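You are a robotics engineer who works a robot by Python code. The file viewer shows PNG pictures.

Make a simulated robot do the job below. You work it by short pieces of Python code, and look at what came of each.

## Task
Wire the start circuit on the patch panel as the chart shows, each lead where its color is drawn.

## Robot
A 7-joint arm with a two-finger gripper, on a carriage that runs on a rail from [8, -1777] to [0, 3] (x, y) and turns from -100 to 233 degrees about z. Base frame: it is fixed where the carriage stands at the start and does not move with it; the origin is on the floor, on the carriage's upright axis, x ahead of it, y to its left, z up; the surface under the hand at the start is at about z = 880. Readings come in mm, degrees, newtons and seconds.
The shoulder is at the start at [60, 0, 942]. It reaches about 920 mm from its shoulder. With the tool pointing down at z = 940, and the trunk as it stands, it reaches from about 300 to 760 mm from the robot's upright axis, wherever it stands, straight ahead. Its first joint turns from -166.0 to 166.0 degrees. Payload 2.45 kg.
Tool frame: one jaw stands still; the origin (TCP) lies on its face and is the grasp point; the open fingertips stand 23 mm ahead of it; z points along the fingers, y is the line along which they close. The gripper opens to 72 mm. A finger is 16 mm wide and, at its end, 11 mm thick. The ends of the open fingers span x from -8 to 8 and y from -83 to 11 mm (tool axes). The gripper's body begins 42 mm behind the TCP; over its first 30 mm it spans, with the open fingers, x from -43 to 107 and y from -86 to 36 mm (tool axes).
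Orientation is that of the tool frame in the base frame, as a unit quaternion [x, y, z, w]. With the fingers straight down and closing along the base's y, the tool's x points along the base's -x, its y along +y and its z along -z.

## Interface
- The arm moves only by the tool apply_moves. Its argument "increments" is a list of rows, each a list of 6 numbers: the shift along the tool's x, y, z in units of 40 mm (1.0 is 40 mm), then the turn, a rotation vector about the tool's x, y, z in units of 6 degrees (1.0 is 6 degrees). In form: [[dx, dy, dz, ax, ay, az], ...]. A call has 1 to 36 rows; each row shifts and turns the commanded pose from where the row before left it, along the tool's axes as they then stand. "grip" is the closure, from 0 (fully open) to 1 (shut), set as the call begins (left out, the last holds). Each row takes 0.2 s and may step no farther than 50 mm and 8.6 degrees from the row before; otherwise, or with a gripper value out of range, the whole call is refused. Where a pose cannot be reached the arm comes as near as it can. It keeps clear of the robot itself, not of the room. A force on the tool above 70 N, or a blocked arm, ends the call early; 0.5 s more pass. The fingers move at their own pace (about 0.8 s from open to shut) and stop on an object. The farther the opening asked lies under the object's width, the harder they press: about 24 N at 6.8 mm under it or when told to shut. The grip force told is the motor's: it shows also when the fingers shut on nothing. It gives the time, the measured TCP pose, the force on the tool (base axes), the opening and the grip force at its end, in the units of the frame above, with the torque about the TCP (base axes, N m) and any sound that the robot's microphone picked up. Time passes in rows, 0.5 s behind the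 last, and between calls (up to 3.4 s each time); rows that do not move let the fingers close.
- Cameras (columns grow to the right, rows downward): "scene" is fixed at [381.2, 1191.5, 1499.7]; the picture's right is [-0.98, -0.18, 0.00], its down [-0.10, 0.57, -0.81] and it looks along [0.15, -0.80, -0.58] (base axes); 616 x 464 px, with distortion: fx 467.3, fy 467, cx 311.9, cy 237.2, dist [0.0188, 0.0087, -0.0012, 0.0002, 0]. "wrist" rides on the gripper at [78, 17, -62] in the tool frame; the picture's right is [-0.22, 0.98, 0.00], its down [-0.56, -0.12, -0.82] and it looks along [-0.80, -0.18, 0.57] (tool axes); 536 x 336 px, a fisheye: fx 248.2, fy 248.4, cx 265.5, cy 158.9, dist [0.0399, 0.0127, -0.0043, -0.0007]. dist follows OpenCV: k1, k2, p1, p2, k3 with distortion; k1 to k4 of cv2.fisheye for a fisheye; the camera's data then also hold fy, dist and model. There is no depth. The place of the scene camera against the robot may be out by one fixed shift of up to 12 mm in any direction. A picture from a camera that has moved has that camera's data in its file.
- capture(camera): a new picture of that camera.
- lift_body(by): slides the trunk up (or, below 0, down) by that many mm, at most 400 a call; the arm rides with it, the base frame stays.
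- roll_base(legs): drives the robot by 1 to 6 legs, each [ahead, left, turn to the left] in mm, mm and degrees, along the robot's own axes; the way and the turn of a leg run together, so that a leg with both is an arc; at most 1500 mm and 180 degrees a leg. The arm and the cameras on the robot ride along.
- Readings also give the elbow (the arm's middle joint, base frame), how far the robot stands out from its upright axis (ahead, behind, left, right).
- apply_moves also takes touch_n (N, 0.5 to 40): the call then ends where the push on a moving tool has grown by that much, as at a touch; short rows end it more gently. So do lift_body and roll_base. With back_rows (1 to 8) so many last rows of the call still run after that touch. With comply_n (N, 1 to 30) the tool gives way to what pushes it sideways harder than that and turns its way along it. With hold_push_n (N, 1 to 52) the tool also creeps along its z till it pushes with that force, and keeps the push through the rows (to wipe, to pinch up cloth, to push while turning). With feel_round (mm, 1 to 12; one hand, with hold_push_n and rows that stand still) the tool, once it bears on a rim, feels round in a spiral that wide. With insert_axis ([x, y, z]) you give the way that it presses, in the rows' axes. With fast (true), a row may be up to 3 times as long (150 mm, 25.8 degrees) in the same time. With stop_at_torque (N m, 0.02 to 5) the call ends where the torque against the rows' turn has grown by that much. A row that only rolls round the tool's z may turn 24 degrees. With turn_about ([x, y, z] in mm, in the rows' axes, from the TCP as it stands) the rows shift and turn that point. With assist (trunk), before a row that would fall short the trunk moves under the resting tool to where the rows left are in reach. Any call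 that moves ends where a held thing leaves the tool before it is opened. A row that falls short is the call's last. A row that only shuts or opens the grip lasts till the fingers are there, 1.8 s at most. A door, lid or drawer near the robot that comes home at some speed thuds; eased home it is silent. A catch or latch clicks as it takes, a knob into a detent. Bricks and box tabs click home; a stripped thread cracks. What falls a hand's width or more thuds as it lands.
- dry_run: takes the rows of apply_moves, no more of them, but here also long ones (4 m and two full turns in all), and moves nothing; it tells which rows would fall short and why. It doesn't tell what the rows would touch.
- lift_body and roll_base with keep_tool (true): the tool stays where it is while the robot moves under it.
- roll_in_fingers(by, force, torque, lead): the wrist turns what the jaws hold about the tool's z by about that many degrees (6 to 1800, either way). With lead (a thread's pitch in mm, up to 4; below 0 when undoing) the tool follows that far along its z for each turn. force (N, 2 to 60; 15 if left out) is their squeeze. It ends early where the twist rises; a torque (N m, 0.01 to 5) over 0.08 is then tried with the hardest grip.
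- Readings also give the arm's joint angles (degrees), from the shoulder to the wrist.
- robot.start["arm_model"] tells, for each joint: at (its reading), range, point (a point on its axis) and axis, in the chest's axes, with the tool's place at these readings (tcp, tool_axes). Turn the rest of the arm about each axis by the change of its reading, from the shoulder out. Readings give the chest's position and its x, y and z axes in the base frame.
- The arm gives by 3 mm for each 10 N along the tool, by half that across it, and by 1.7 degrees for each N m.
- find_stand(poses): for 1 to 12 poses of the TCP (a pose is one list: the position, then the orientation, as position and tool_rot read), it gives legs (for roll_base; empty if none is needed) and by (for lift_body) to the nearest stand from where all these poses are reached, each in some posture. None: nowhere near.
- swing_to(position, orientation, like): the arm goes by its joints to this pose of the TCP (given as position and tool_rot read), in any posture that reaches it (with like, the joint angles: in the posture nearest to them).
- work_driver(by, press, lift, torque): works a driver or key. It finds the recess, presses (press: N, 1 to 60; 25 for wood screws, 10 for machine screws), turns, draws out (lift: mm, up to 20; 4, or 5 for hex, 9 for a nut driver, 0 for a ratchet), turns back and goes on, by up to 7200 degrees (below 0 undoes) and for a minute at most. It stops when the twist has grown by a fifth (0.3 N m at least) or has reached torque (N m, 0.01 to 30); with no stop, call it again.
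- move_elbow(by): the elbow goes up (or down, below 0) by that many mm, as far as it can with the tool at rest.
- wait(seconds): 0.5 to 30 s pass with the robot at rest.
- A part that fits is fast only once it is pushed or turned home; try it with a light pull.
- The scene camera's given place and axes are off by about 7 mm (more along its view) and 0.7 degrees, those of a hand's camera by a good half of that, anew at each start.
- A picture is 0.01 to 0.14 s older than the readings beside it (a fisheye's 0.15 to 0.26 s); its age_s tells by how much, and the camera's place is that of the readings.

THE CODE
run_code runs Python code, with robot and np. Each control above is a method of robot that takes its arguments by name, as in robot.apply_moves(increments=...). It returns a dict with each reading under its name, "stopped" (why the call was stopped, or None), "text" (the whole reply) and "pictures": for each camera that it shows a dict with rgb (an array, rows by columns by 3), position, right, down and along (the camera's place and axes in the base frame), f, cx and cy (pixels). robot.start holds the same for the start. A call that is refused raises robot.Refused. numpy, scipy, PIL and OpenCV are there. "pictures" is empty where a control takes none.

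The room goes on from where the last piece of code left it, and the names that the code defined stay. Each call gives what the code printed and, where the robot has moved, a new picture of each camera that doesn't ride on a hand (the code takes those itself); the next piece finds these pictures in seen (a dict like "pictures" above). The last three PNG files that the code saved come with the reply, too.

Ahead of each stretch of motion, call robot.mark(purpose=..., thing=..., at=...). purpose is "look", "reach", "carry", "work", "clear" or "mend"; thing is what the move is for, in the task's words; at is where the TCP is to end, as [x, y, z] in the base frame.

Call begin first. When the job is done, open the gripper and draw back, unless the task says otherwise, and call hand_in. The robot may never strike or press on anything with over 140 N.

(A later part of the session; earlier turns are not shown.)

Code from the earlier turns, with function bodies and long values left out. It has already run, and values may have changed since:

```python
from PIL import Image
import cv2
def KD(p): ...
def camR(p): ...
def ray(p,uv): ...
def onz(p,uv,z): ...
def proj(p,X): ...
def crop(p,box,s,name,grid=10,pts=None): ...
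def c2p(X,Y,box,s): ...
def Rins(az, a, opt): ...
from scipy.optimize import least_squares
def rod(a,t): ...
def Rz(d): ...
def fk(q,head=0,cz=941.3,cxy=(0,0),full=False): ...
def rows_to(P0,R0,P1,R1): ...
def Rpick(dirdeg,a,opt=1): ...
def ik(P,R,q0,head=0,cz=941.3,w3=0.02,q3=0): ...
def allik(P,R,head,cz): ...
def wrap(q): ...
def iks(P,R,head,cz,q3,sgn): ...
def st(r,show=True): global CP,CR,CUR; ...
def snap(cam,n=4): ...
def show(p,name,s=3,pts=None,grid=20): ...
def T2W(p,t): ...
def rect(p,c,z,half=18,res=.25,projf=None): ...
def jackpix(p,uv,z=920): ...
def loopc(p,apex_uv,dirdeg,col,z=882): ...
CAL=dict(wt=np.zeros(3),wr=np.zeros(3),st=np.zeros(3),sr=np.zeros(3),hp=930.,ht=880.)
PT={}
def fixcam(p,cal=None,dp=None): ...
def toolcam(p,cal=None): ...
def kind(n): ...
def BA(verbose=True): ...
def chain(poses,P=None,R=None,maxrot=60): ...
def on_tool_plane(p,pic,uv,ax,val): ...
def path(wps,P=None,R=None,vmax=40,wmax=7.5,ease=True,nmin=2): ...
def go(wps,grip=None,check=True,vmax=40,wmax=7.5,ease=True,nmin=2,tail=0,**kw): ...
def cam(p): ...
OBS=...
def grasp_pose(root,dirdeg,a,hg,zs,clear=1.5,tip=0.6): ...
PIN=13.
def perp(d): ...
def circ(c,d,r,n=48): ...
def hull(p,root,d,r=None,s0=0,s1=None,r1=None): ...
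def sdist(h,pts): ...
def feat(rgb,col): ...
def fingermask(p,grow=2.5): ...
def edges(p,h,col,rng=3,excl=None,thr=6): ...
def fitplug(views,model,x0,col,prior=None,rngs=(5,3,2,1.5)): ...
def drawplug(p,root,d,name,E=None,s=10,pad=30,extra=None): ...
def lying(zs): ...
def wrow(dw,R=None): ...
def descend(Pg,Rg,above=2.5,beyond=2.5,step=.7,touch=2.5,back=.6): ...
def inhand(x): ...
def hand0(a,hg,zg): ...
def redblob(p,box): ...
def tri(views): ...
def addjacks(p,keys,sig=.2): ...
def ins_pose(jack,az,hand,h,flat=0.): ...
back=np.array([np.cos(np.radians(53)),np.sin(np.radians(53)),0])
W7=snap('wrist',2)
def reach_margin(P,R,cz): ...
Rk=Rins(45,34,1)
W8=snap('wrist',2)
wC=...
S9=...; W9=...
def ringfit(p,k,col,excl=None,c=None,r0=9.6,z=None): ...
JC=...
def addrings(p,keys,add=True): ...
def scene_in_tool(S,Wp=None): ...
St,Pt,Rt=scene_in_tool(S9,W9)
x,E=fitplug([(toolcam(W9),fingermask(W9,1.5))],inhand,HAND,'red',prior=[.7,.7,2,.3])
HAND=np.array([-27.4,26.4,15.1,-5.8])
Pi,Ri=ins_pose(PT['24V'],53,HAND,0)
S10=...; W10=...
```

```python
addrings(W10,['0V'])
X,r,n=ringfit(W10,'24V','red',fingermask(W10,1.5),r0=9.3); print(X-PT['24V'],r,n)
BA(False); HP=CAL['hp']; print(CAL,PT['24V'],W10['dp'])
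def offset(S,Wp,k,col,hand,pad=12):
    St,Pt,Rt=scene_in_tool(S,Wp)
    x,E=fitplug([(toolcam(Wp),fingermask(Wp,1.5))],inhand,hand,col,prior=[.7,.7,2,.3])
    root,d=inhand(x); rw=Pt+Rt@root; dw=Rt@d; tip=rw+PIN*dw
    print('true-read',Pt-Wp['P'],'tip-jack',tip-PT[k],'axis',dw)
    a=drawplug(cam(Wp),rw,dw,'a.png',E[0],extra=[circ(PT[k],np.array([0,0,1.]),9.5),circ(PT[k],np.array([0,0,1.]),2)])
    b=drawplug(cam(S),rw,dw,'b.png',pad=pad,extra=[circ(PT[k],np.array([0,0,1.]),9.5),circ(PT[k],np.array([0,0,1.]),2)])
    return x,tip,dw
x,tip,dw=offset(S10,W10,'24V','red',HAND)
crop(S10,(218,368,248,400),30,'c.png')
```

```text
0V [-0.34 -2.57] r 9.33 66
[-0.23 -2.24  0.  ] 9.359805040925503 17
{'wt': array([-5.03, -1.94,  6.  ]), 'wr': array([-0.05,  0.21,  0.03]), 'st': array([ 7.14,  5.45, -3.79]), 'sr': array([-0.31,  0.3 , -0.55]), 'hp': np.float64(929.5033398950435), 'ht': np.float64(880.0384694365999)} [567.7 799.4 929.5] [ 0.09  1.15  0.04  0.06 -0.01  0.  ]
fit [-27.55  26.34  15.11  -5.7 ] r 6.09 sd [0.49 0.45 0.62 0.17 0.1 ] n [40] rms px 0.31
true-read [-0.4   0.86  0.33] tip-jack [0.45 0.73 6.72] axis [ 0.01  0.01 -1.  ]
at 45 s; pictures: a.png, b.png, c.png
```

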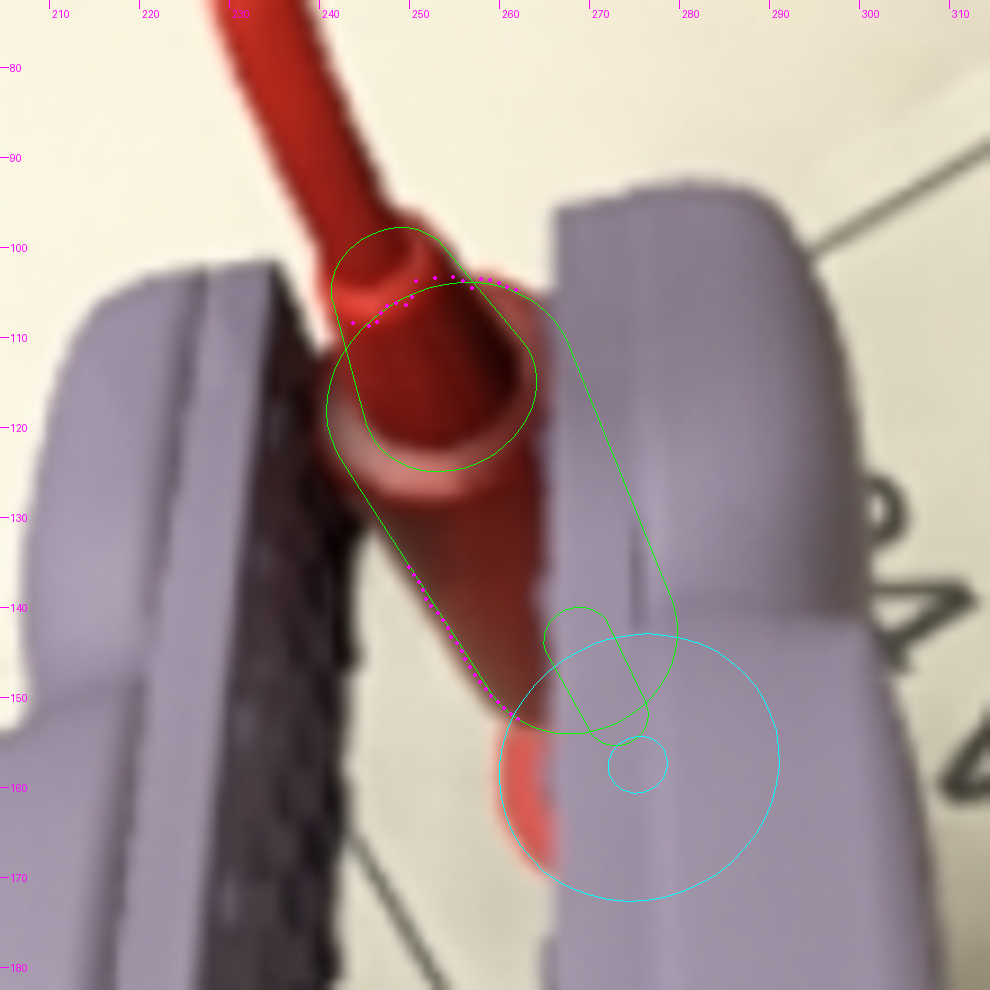

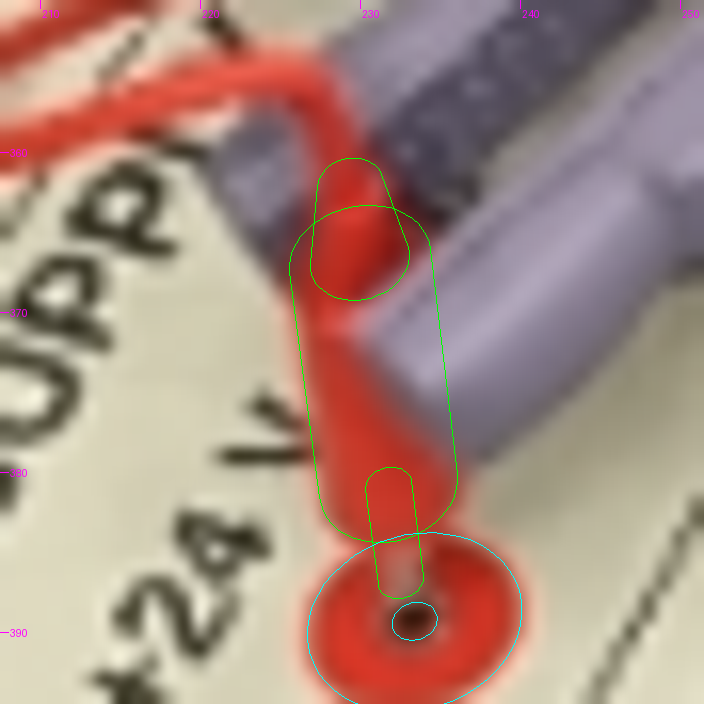

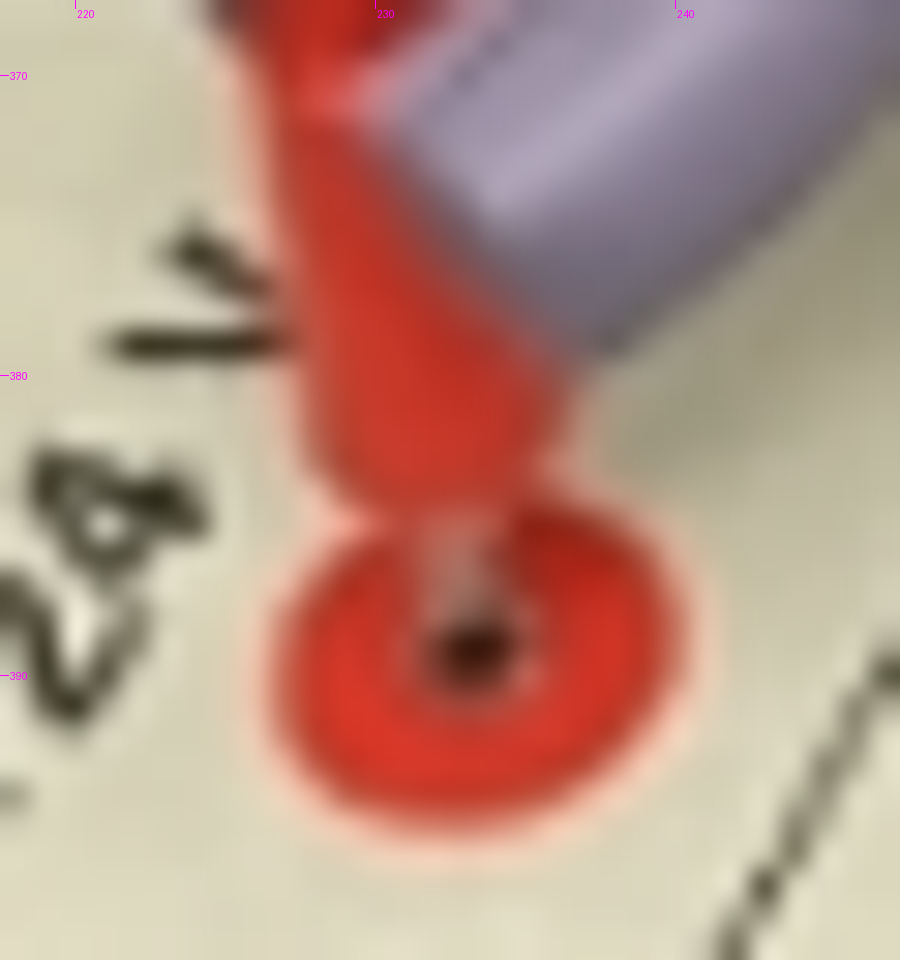

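```python
robot.mark(purpose='work',thing='red lead into +24 V',at=[561,781,962])
Ph=CP.copy()
rows=[wrow([-.2,-.35,-1.5]),wrow([-.15,-.35,-1.5])]+[wrow([0,0,-1.0])]*18
r=st(robot.apply_moves(increments=rows,touch_n=5)); print(r['text'].split('time_s')[0],CP-Ph)
W11=snap('wrist',3); S11=snap('scene',3)
crop(S11,(200,340,270,410),14,'a.png'); crop(W11,(200,80,360,260),6,'b.png')
```

```text
stopped stopped in row 13: the force on the tool changed by as much as was asked; the commanded pose now lies on the row's line, as far along as the tool got | P [561.3 780.1 969.6] F [0.7, 0.7, -2.7] M [-0.04, 0.01, 0.01] w 11.4 23.7 
 q [-1.4, 76.7, -1.0, 29.3, 44.6, -2.1, 137.6] base [-1.2, 3.1, 53.7] chest [1.1, -0.1, 1011.8] t 47.9
 [ -0.5  -0.9 -12.6]
at 48 s; pictures: scene, a.png, b.png
```

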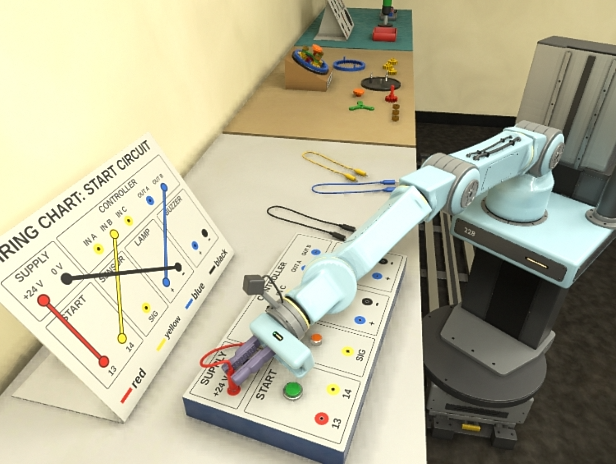

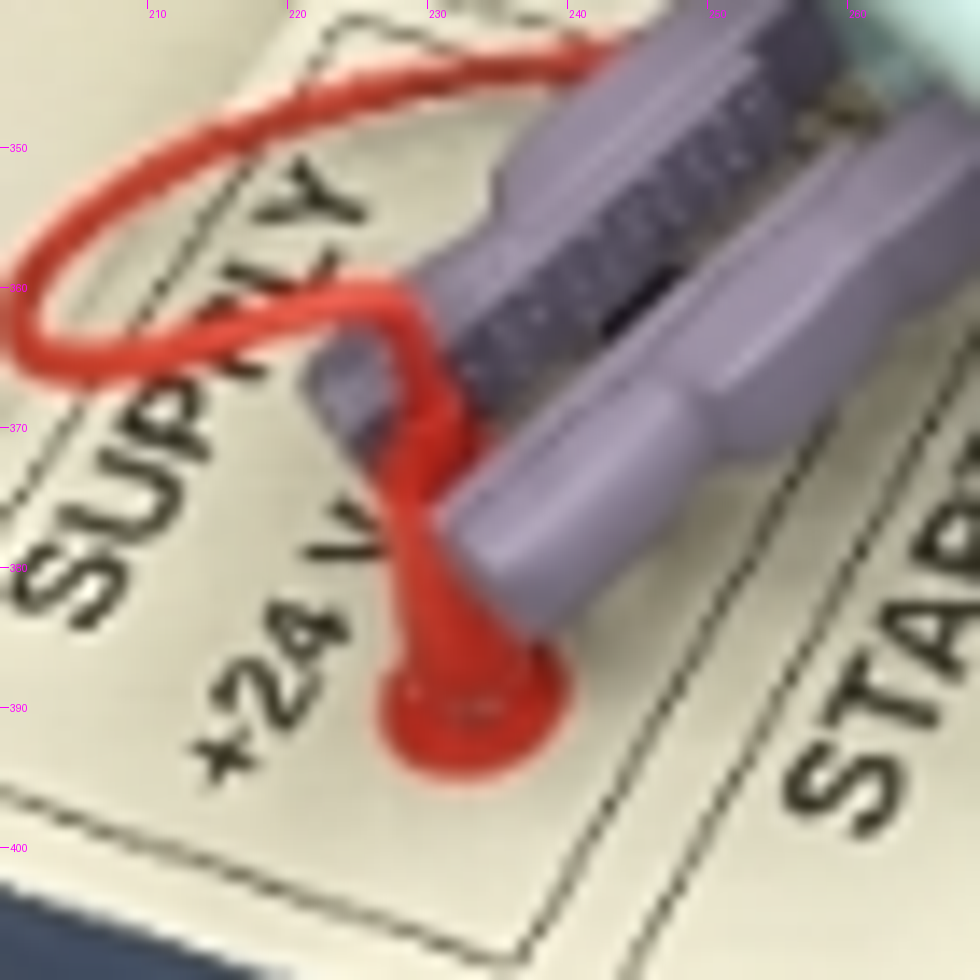

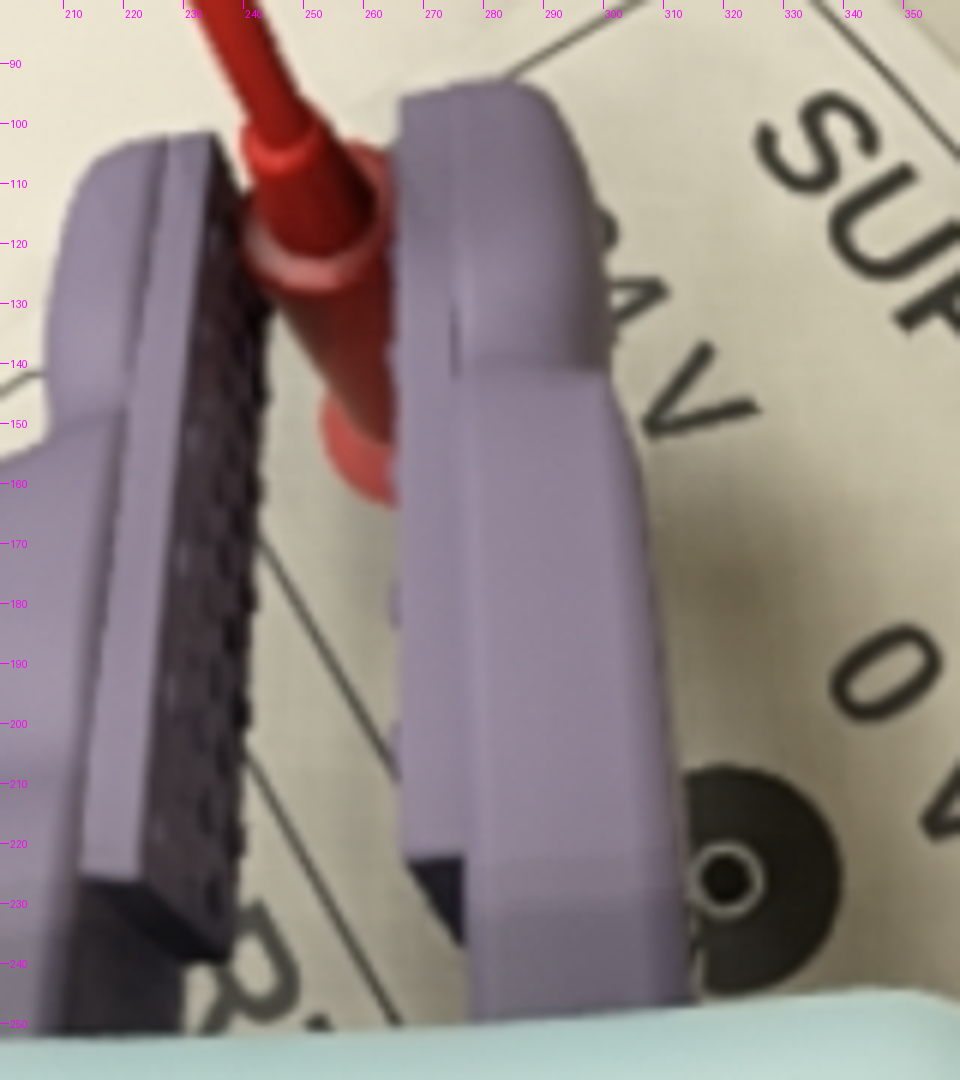

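```python
rows=[wrow([0,0,-.8])]*13
r=st(robot.apply_moves(increments=rows,touch_n=20)); print(r['text'],CP-Ph)
W12=snap('wrist',3); S12=snap('scene',3)
crop(S12,(200,340,270,410),14,'c.png')
x,tip,dw=offset(S12,W12,'24V','red',HAND)
```

```text
stopped None | P [561.8 780.2 966.5] F [0.4, -3.3, 8.5] M [-0.02, -0.06, -0.02] w 11.4 23.9 
 q [-1.1, 77.4, 0.1, 28.5, 44.5, -2.8, 136.9] base [-1.2, 3.1, 53.7] chest [-0.6, -0.9, 1011.9] t 51.0
time_s: 51.0
position: [561.8, 780.2, 966.5]
tool_rot: [0.706, 0.353, 0.551, -0.271]
ft_force: [0.4, -3.3, 8.5]
moment: [-0.02, -0.06, -0.02]
gripper_width: 11.4
gripper_force: 23.9
joint angles: [-1.1, 77.4, 0.1, 28.5, 44.5, -2.8, 136.9]
elbow: [268.9, 377.7, 1062.7]
joints allow a turn about the tool's z of: [140.0, -360.0]
trunk travel left (down, up): [-495.0, 95.0]
robot x, y, heading: [-1.2, 3.1, 53.7]
stands out: [986.0, 1664.0, 229.0, 1288.0]
chest position: [-0.6, -0.9, 1011.9]
chest axes: [[0.5953, 0.8035, 0.001], [-0.8035, 0.5953, 0.0001], [-0.0005, -0.0008, 1.0]] [  0.   -0.8 -15.7]
fit [-27.69  26.19  14.6   -5.49] r 6.07 sd [0.57 0.51 0.83 0.21 0.1 ] n [34] rms px 0.44
true-read [-0.3  -0.6   0.68] tip-jack [ 0.9  -1.72 -8.62] axis [ 0.01  0.   -1.  ]
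at 51 s; pictures: scene, c.png, a.png, b.png
```

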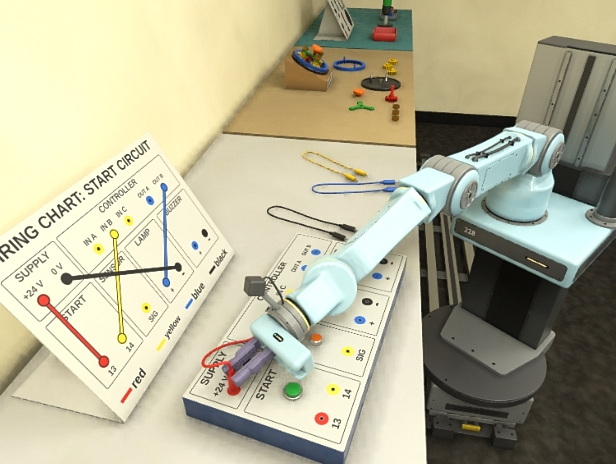

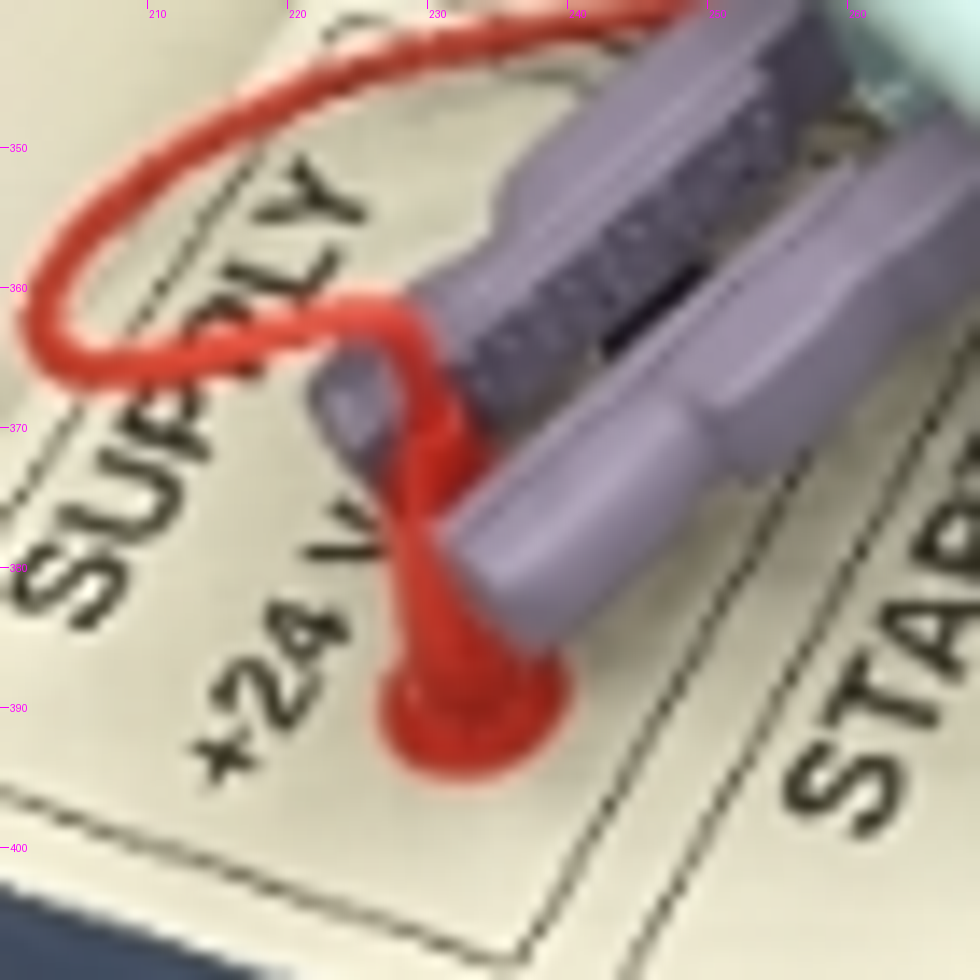

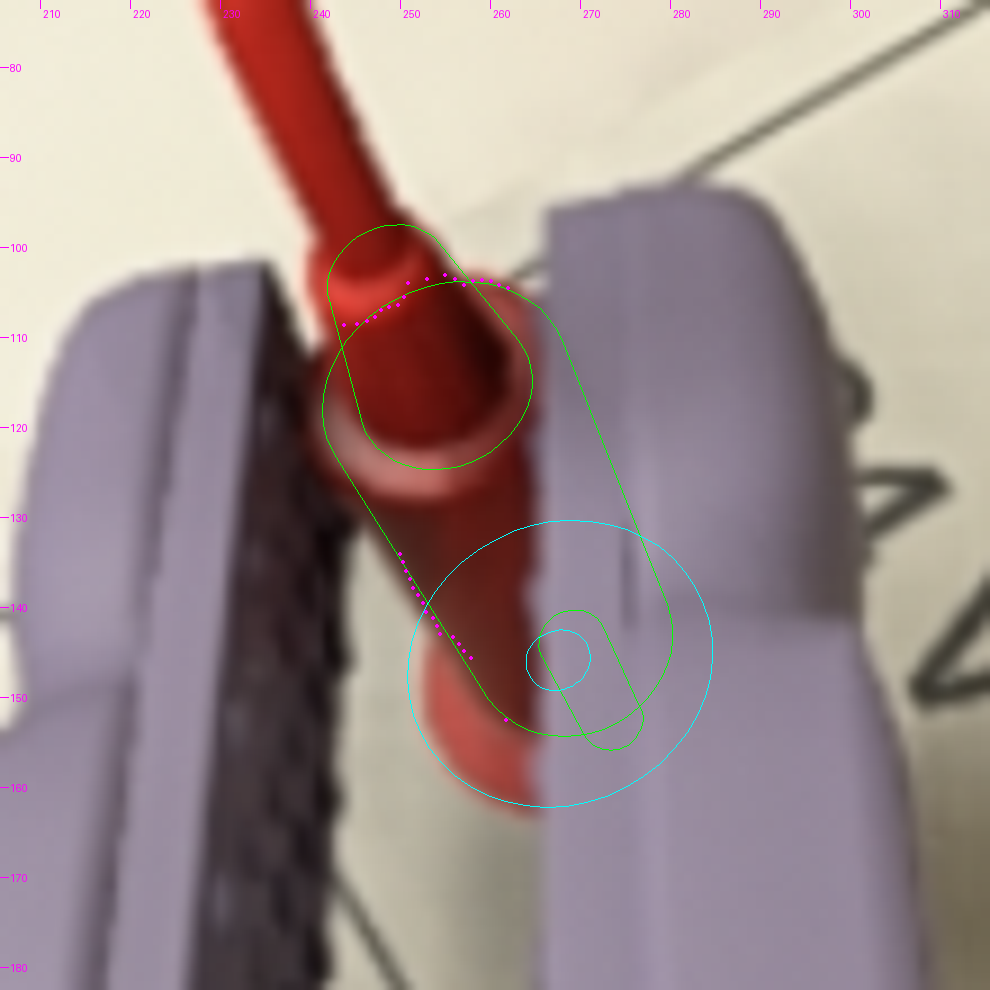

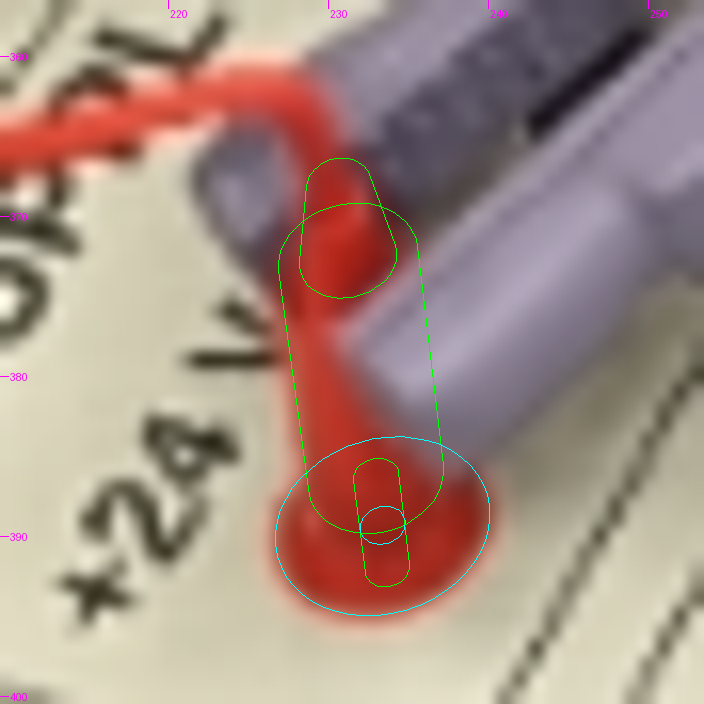

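```python
ax=[float(v) for v in CR.T@np.array([0,0,-1.])]
r=st(robot.apply_moves(increments=[wrow([0,-.4,0])]*2+[[0.]*6]*7,hold_push_n=20,insert_axis=ax)); print(r['text'],CP-Ph)
W13=snap('wrist',3); S13=snap('scene',3)
crop(S13,(200,340,270,410),14,'c.png')
x,tip,dw=offset(S13,W13,'24V','red',HAND)
```

```text
stopped None | P [560.2 780.2 962.2] F [0.8, -0.5, 20.7] M [0.35, -0.09, -0.02] w 11.4 23.8 
 q [0.6, 77.9, 7.7, 29.3, 40.2, -6.1, 135.9] base [-1.2, 3.1, 53.7] chest [-0.9, -1.3, 1011.9] t 52.9
time_s: 52.9
position: [560.2, 780.2, 962.2]
tool_rot: [0.701, 0.35, 0.557, -0.276]
ft_force: [0.8, -0.5, 20.7]
mean force: [1.19, 0.21, 17.78]
moment: [0.35, -0.09, -0.02]
gripper_width: 11.4
gripper_force: 23.8
joint angles: [0.6, 77.9, 7.7, 29.3, 40.2, -6.1, 135.9]
elbow: [275.7, 372.3, 1060.0]
joints allow a turn about the tool's z of: [140.0, -360.0]
trunk travel left (down, up): [-495.0, 95.0]
robot x, y, heading: [-1.2, 3.1, 53.7]
stands out: [986.0, 1665.0, 229.0, 1288.0]
chest position: [-0.9, -1.3, 1011.9]
chest axes: [[0.5953, 0.8035, 0.0016], [-0.8035, 0.5953, 0.0001], [-0.0009, -0.0013, 1.0]]
heard: snap [ -1.6  -0.8 -20. ]
fit [-27.68  25.95  13.55  -5.78] r 5.96 sd [0.54 0.48 0.7  0.18 0.09] n [33] rms px 0.36
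true-read [ 0.56 -0.76 -0.21] tip-jack [  0.04  -1.35 -13.39] axis [ 0.01  0.   -1.  ]
at 53 s; pictures: scene, c.png, a.png, b.png
```

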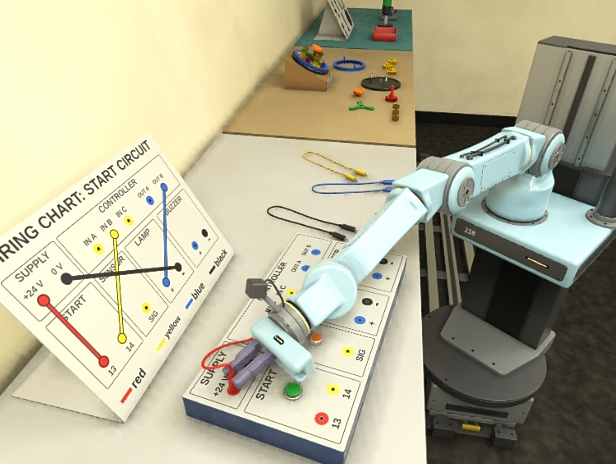

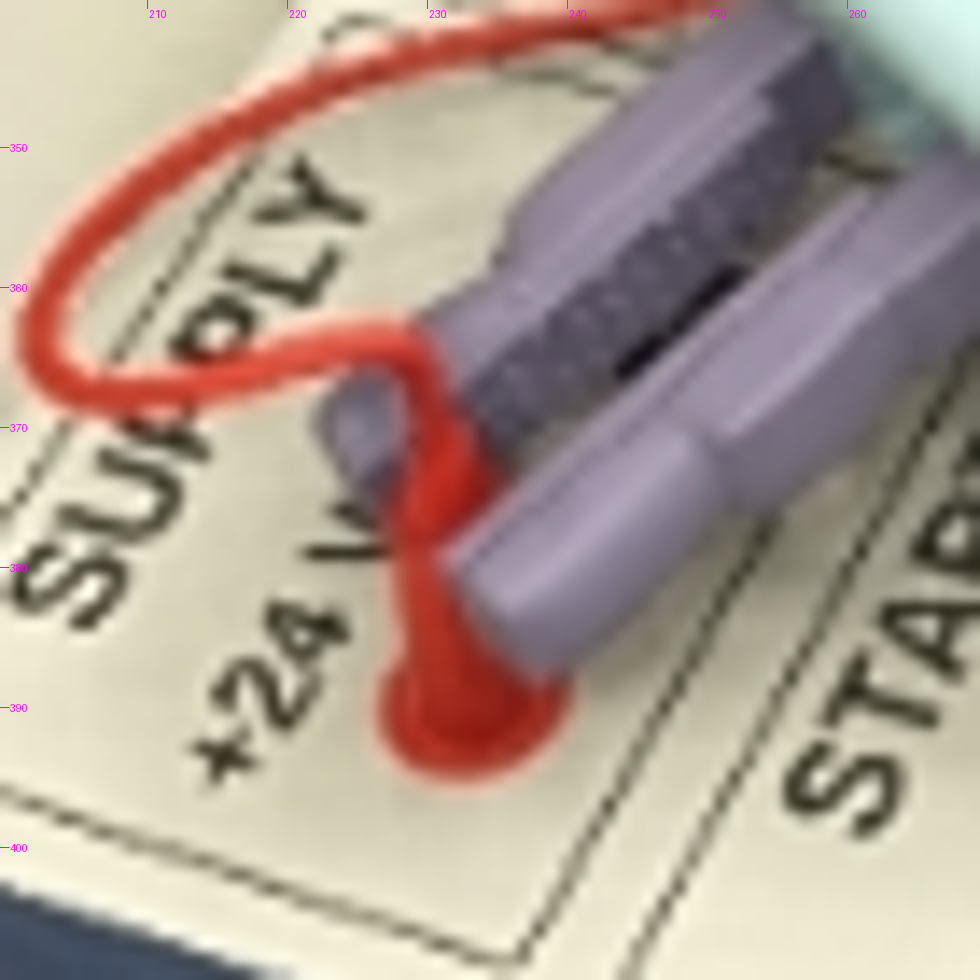

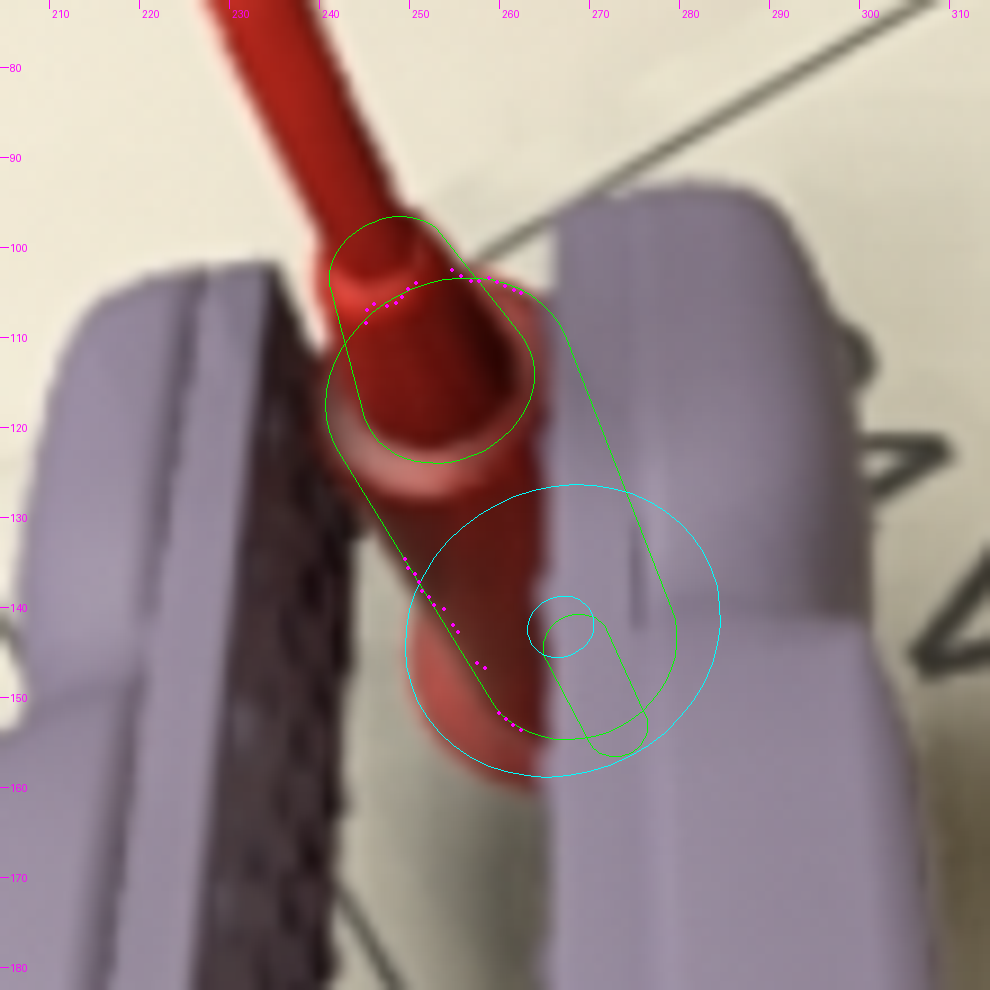

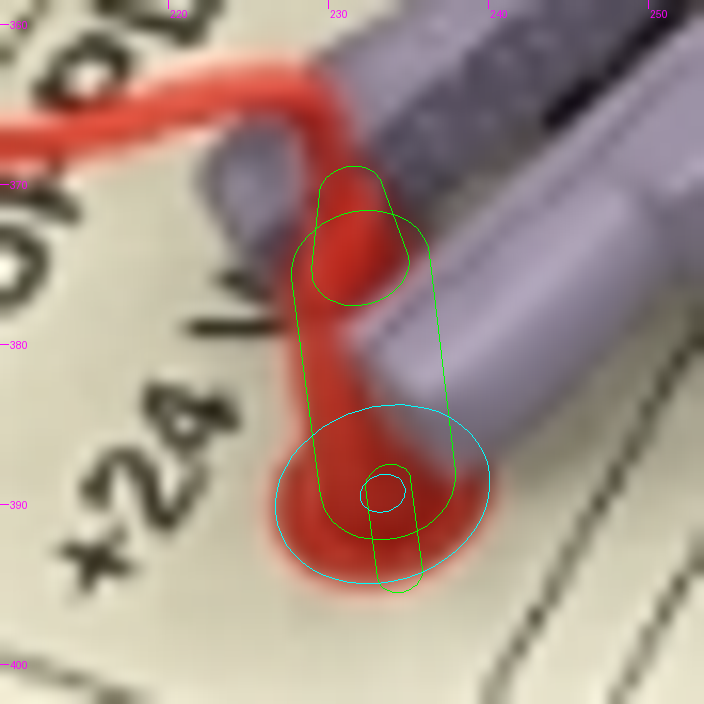

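```python
Pseat=CP.copy()
r=st(robot.apply_moves(increments=[wrow([0,0,1.])]*6+[[0.]*6]*2)); print(r.get('mean force'),CP-Pseat)
```

```text
stopped None | P [560.5 780.6 962.3] F [1.0, 0.1, 10.5] M [0.26, -0.12, -0.04] w 11.4 23.4 
 q [0.0, 77.7, 5.3, 29.2, 42.4, -5.4, 135.7] base [-1.2, 3.1, 53.7] chest [-0.5, -0.8, 1011.9] t 54.6
[1.06, 0.19, 11.17] [0.3 0.4 0.1]
at 55 s; pictures: scene
```

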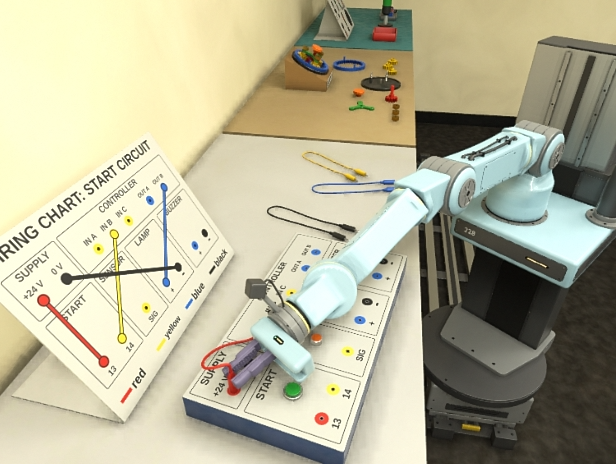

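```python
r=st(robot.apply_moves(increments=[wrow([0,0,1.4])]*6+[[0.]*6]*2)); print(r.get('mean force'),CP-Pseat,r['text'][-60:])
W14=snap('wrist',3); S14=snap('scene',3)
x,tip,dw=offset(S14,W14,'24V','red',HAND)
```

```text
stopped None | P [562.6 781.2 962.3] F [0.4, -0.8, -1.1] M [0.03, -0.04, -0.01] w 11.4 24.1 
 q [-1.2, 77.6, -0.3, 28.5, 46.2, -2.7, 135.7] base [-1.2, 3.1, 53.7] chest [0.3, 0.3, 1011.6] t 56.3
[0.24, -0.52, 0.25] [2.4 1.  0.1] 5953, 0.8035, 0.0], [-0.8035, 0.5953, 0.0], [0.0, 0.0, 1.0]]
fit [-27.52  25.9   13.84  -5.77] r 6.0 sd [0.52 0.47 0.68 0.18 0.08] n [33] rms px 0.39
true-read [ 0.12 -0.77  0.11] tip-jack [  1.51  -1.2  -13.23] axis [-0.   -0.01 -1.  ]
at 56 s; pictures: scene, a.png, b.png
```

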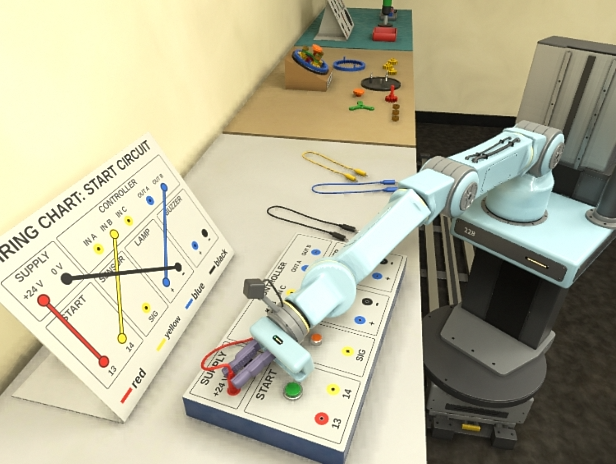

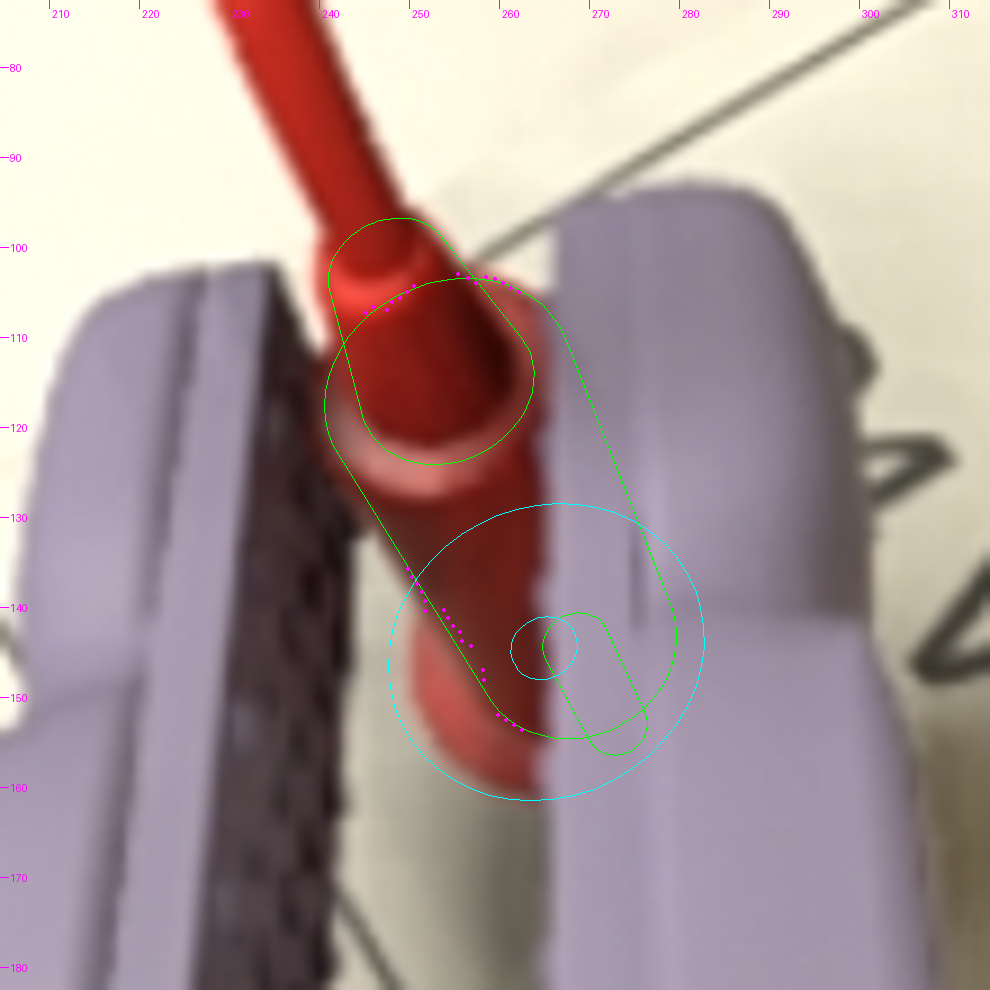

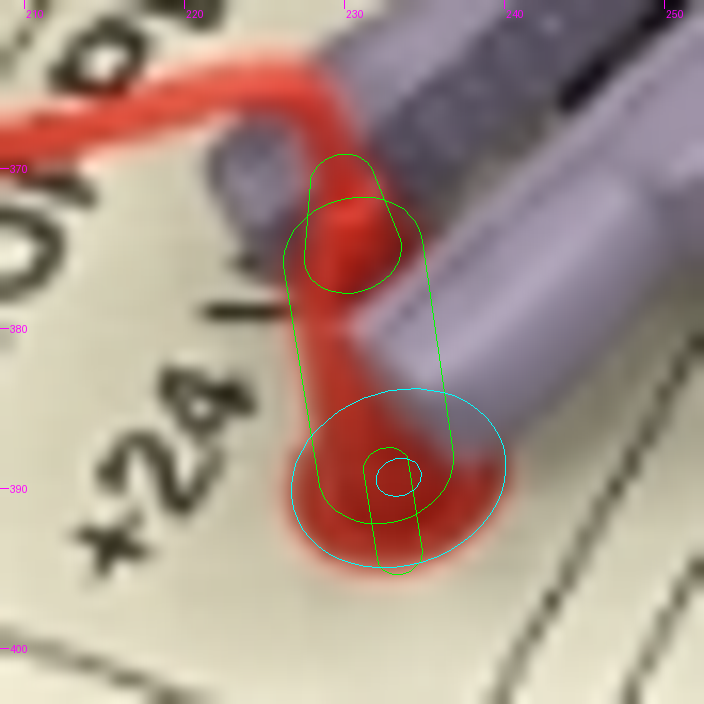

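```python
r=st(robot.apply_moves(increments=[wrow([0,0,1.3])]*2+[[0.]*6]*2)); print(r.get('mean force'),CP-Pseat,r['text'][-60:])
W15=snap('wrist',3); S15=snap('scene',3)
Image.fromarray(np.hstack([np.array(crop(W,(225,85,345,245),5,None)) for W in (W13,W15)])).save('a.png')
```

```text
stopped None | P [562.8 781.4 962.5] F [0.6, 0.6, -5.9] M [-0.03, 0.02, 0.0] w 11.4 23.9 
 q [-1.8, 77.6, -3.0, 28.3, 47.6, -1.5, 136.2] base [-1.2, 3.1, 53.7] chest [0.5, 0.7, 1011.6] t 57.2
[-0.3, 0.27, -4.55] [2.6 1.2 0.3] -0.0004], [-0.8035, 0.5953, -0.0001], [0.0002, 0.0004, 1.0]]
at 57 s; pictures: scene, a.png
```

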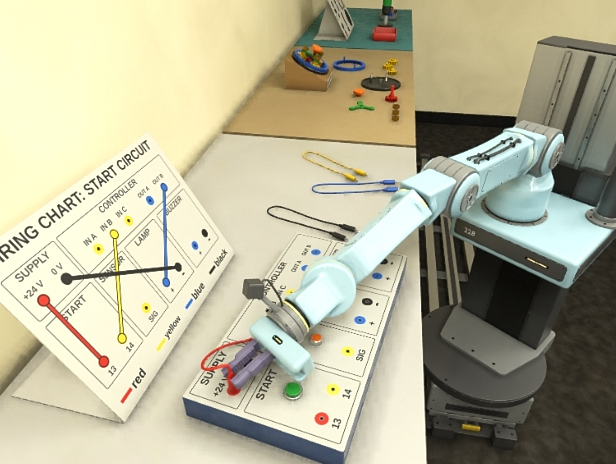

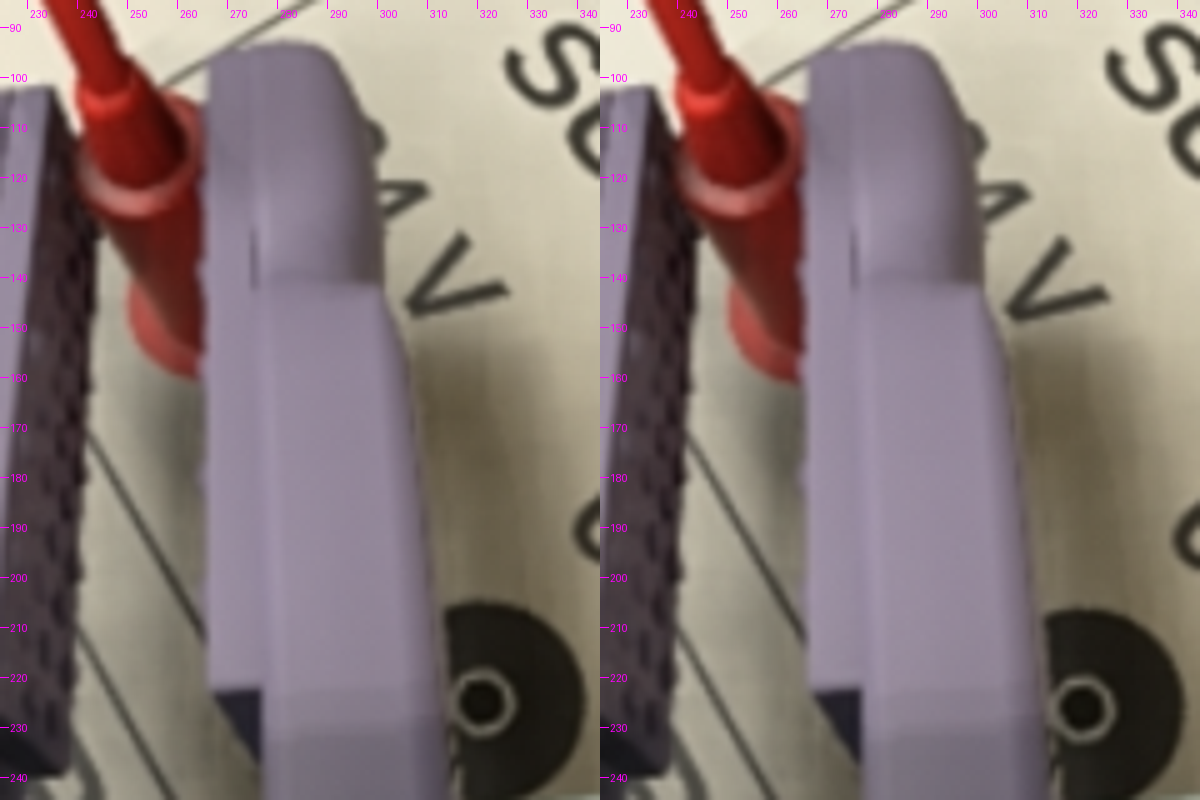

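```python
def release(grip=.55):
    robot.mark(purpose='clear',thing=THING,at=[float(v) for v in CP-CR[:,2]*35+[0,0,10]])
    return st(robot.apply_moves(increments=[[0.]*6,[0,.04,0,0,0,0]],grip=grip),show=False)
THING='red lead'
release()
robot.mark(purpose='reach',thing='red lead, second plug',at=[480,495,950])
go([(CP-CR[:,2]*30+[0,0,8]+CR[:,1]*1,CR),(np.array([515,700,1040.]),Rins(58,32,1)),(np.array([492,600,1065.]),Rins(66,68,1)),(np.array([488,535,1030.]),Rins(72,96,1))],vmax=30,wmax=6.5)
W16=snap('wrist',3); S16=snap('scene',3)
show(W16,'a.png',3); crop(S16,(170,150,480,440),4,'b.png')
```

```text
stopped None | P [ 488.9  535.5 1031.7] F [-0.2, 0.2, -0.4] M [0.05, 0.01, -0.01] w 33.1 0.1 
 q [-3.0, 57.4, -28.2, 40.7, -15.1, 110.2, 110.9] base [-1.2, 3.1, 53.7] chest [0.1, 0.1, 1011.7] t 62.8
 rows 16 err [0.9 0.5 1.7] [ 0.35  0.06 -0.01]
at 63 s; pictures: scene, a.png, b.png
```

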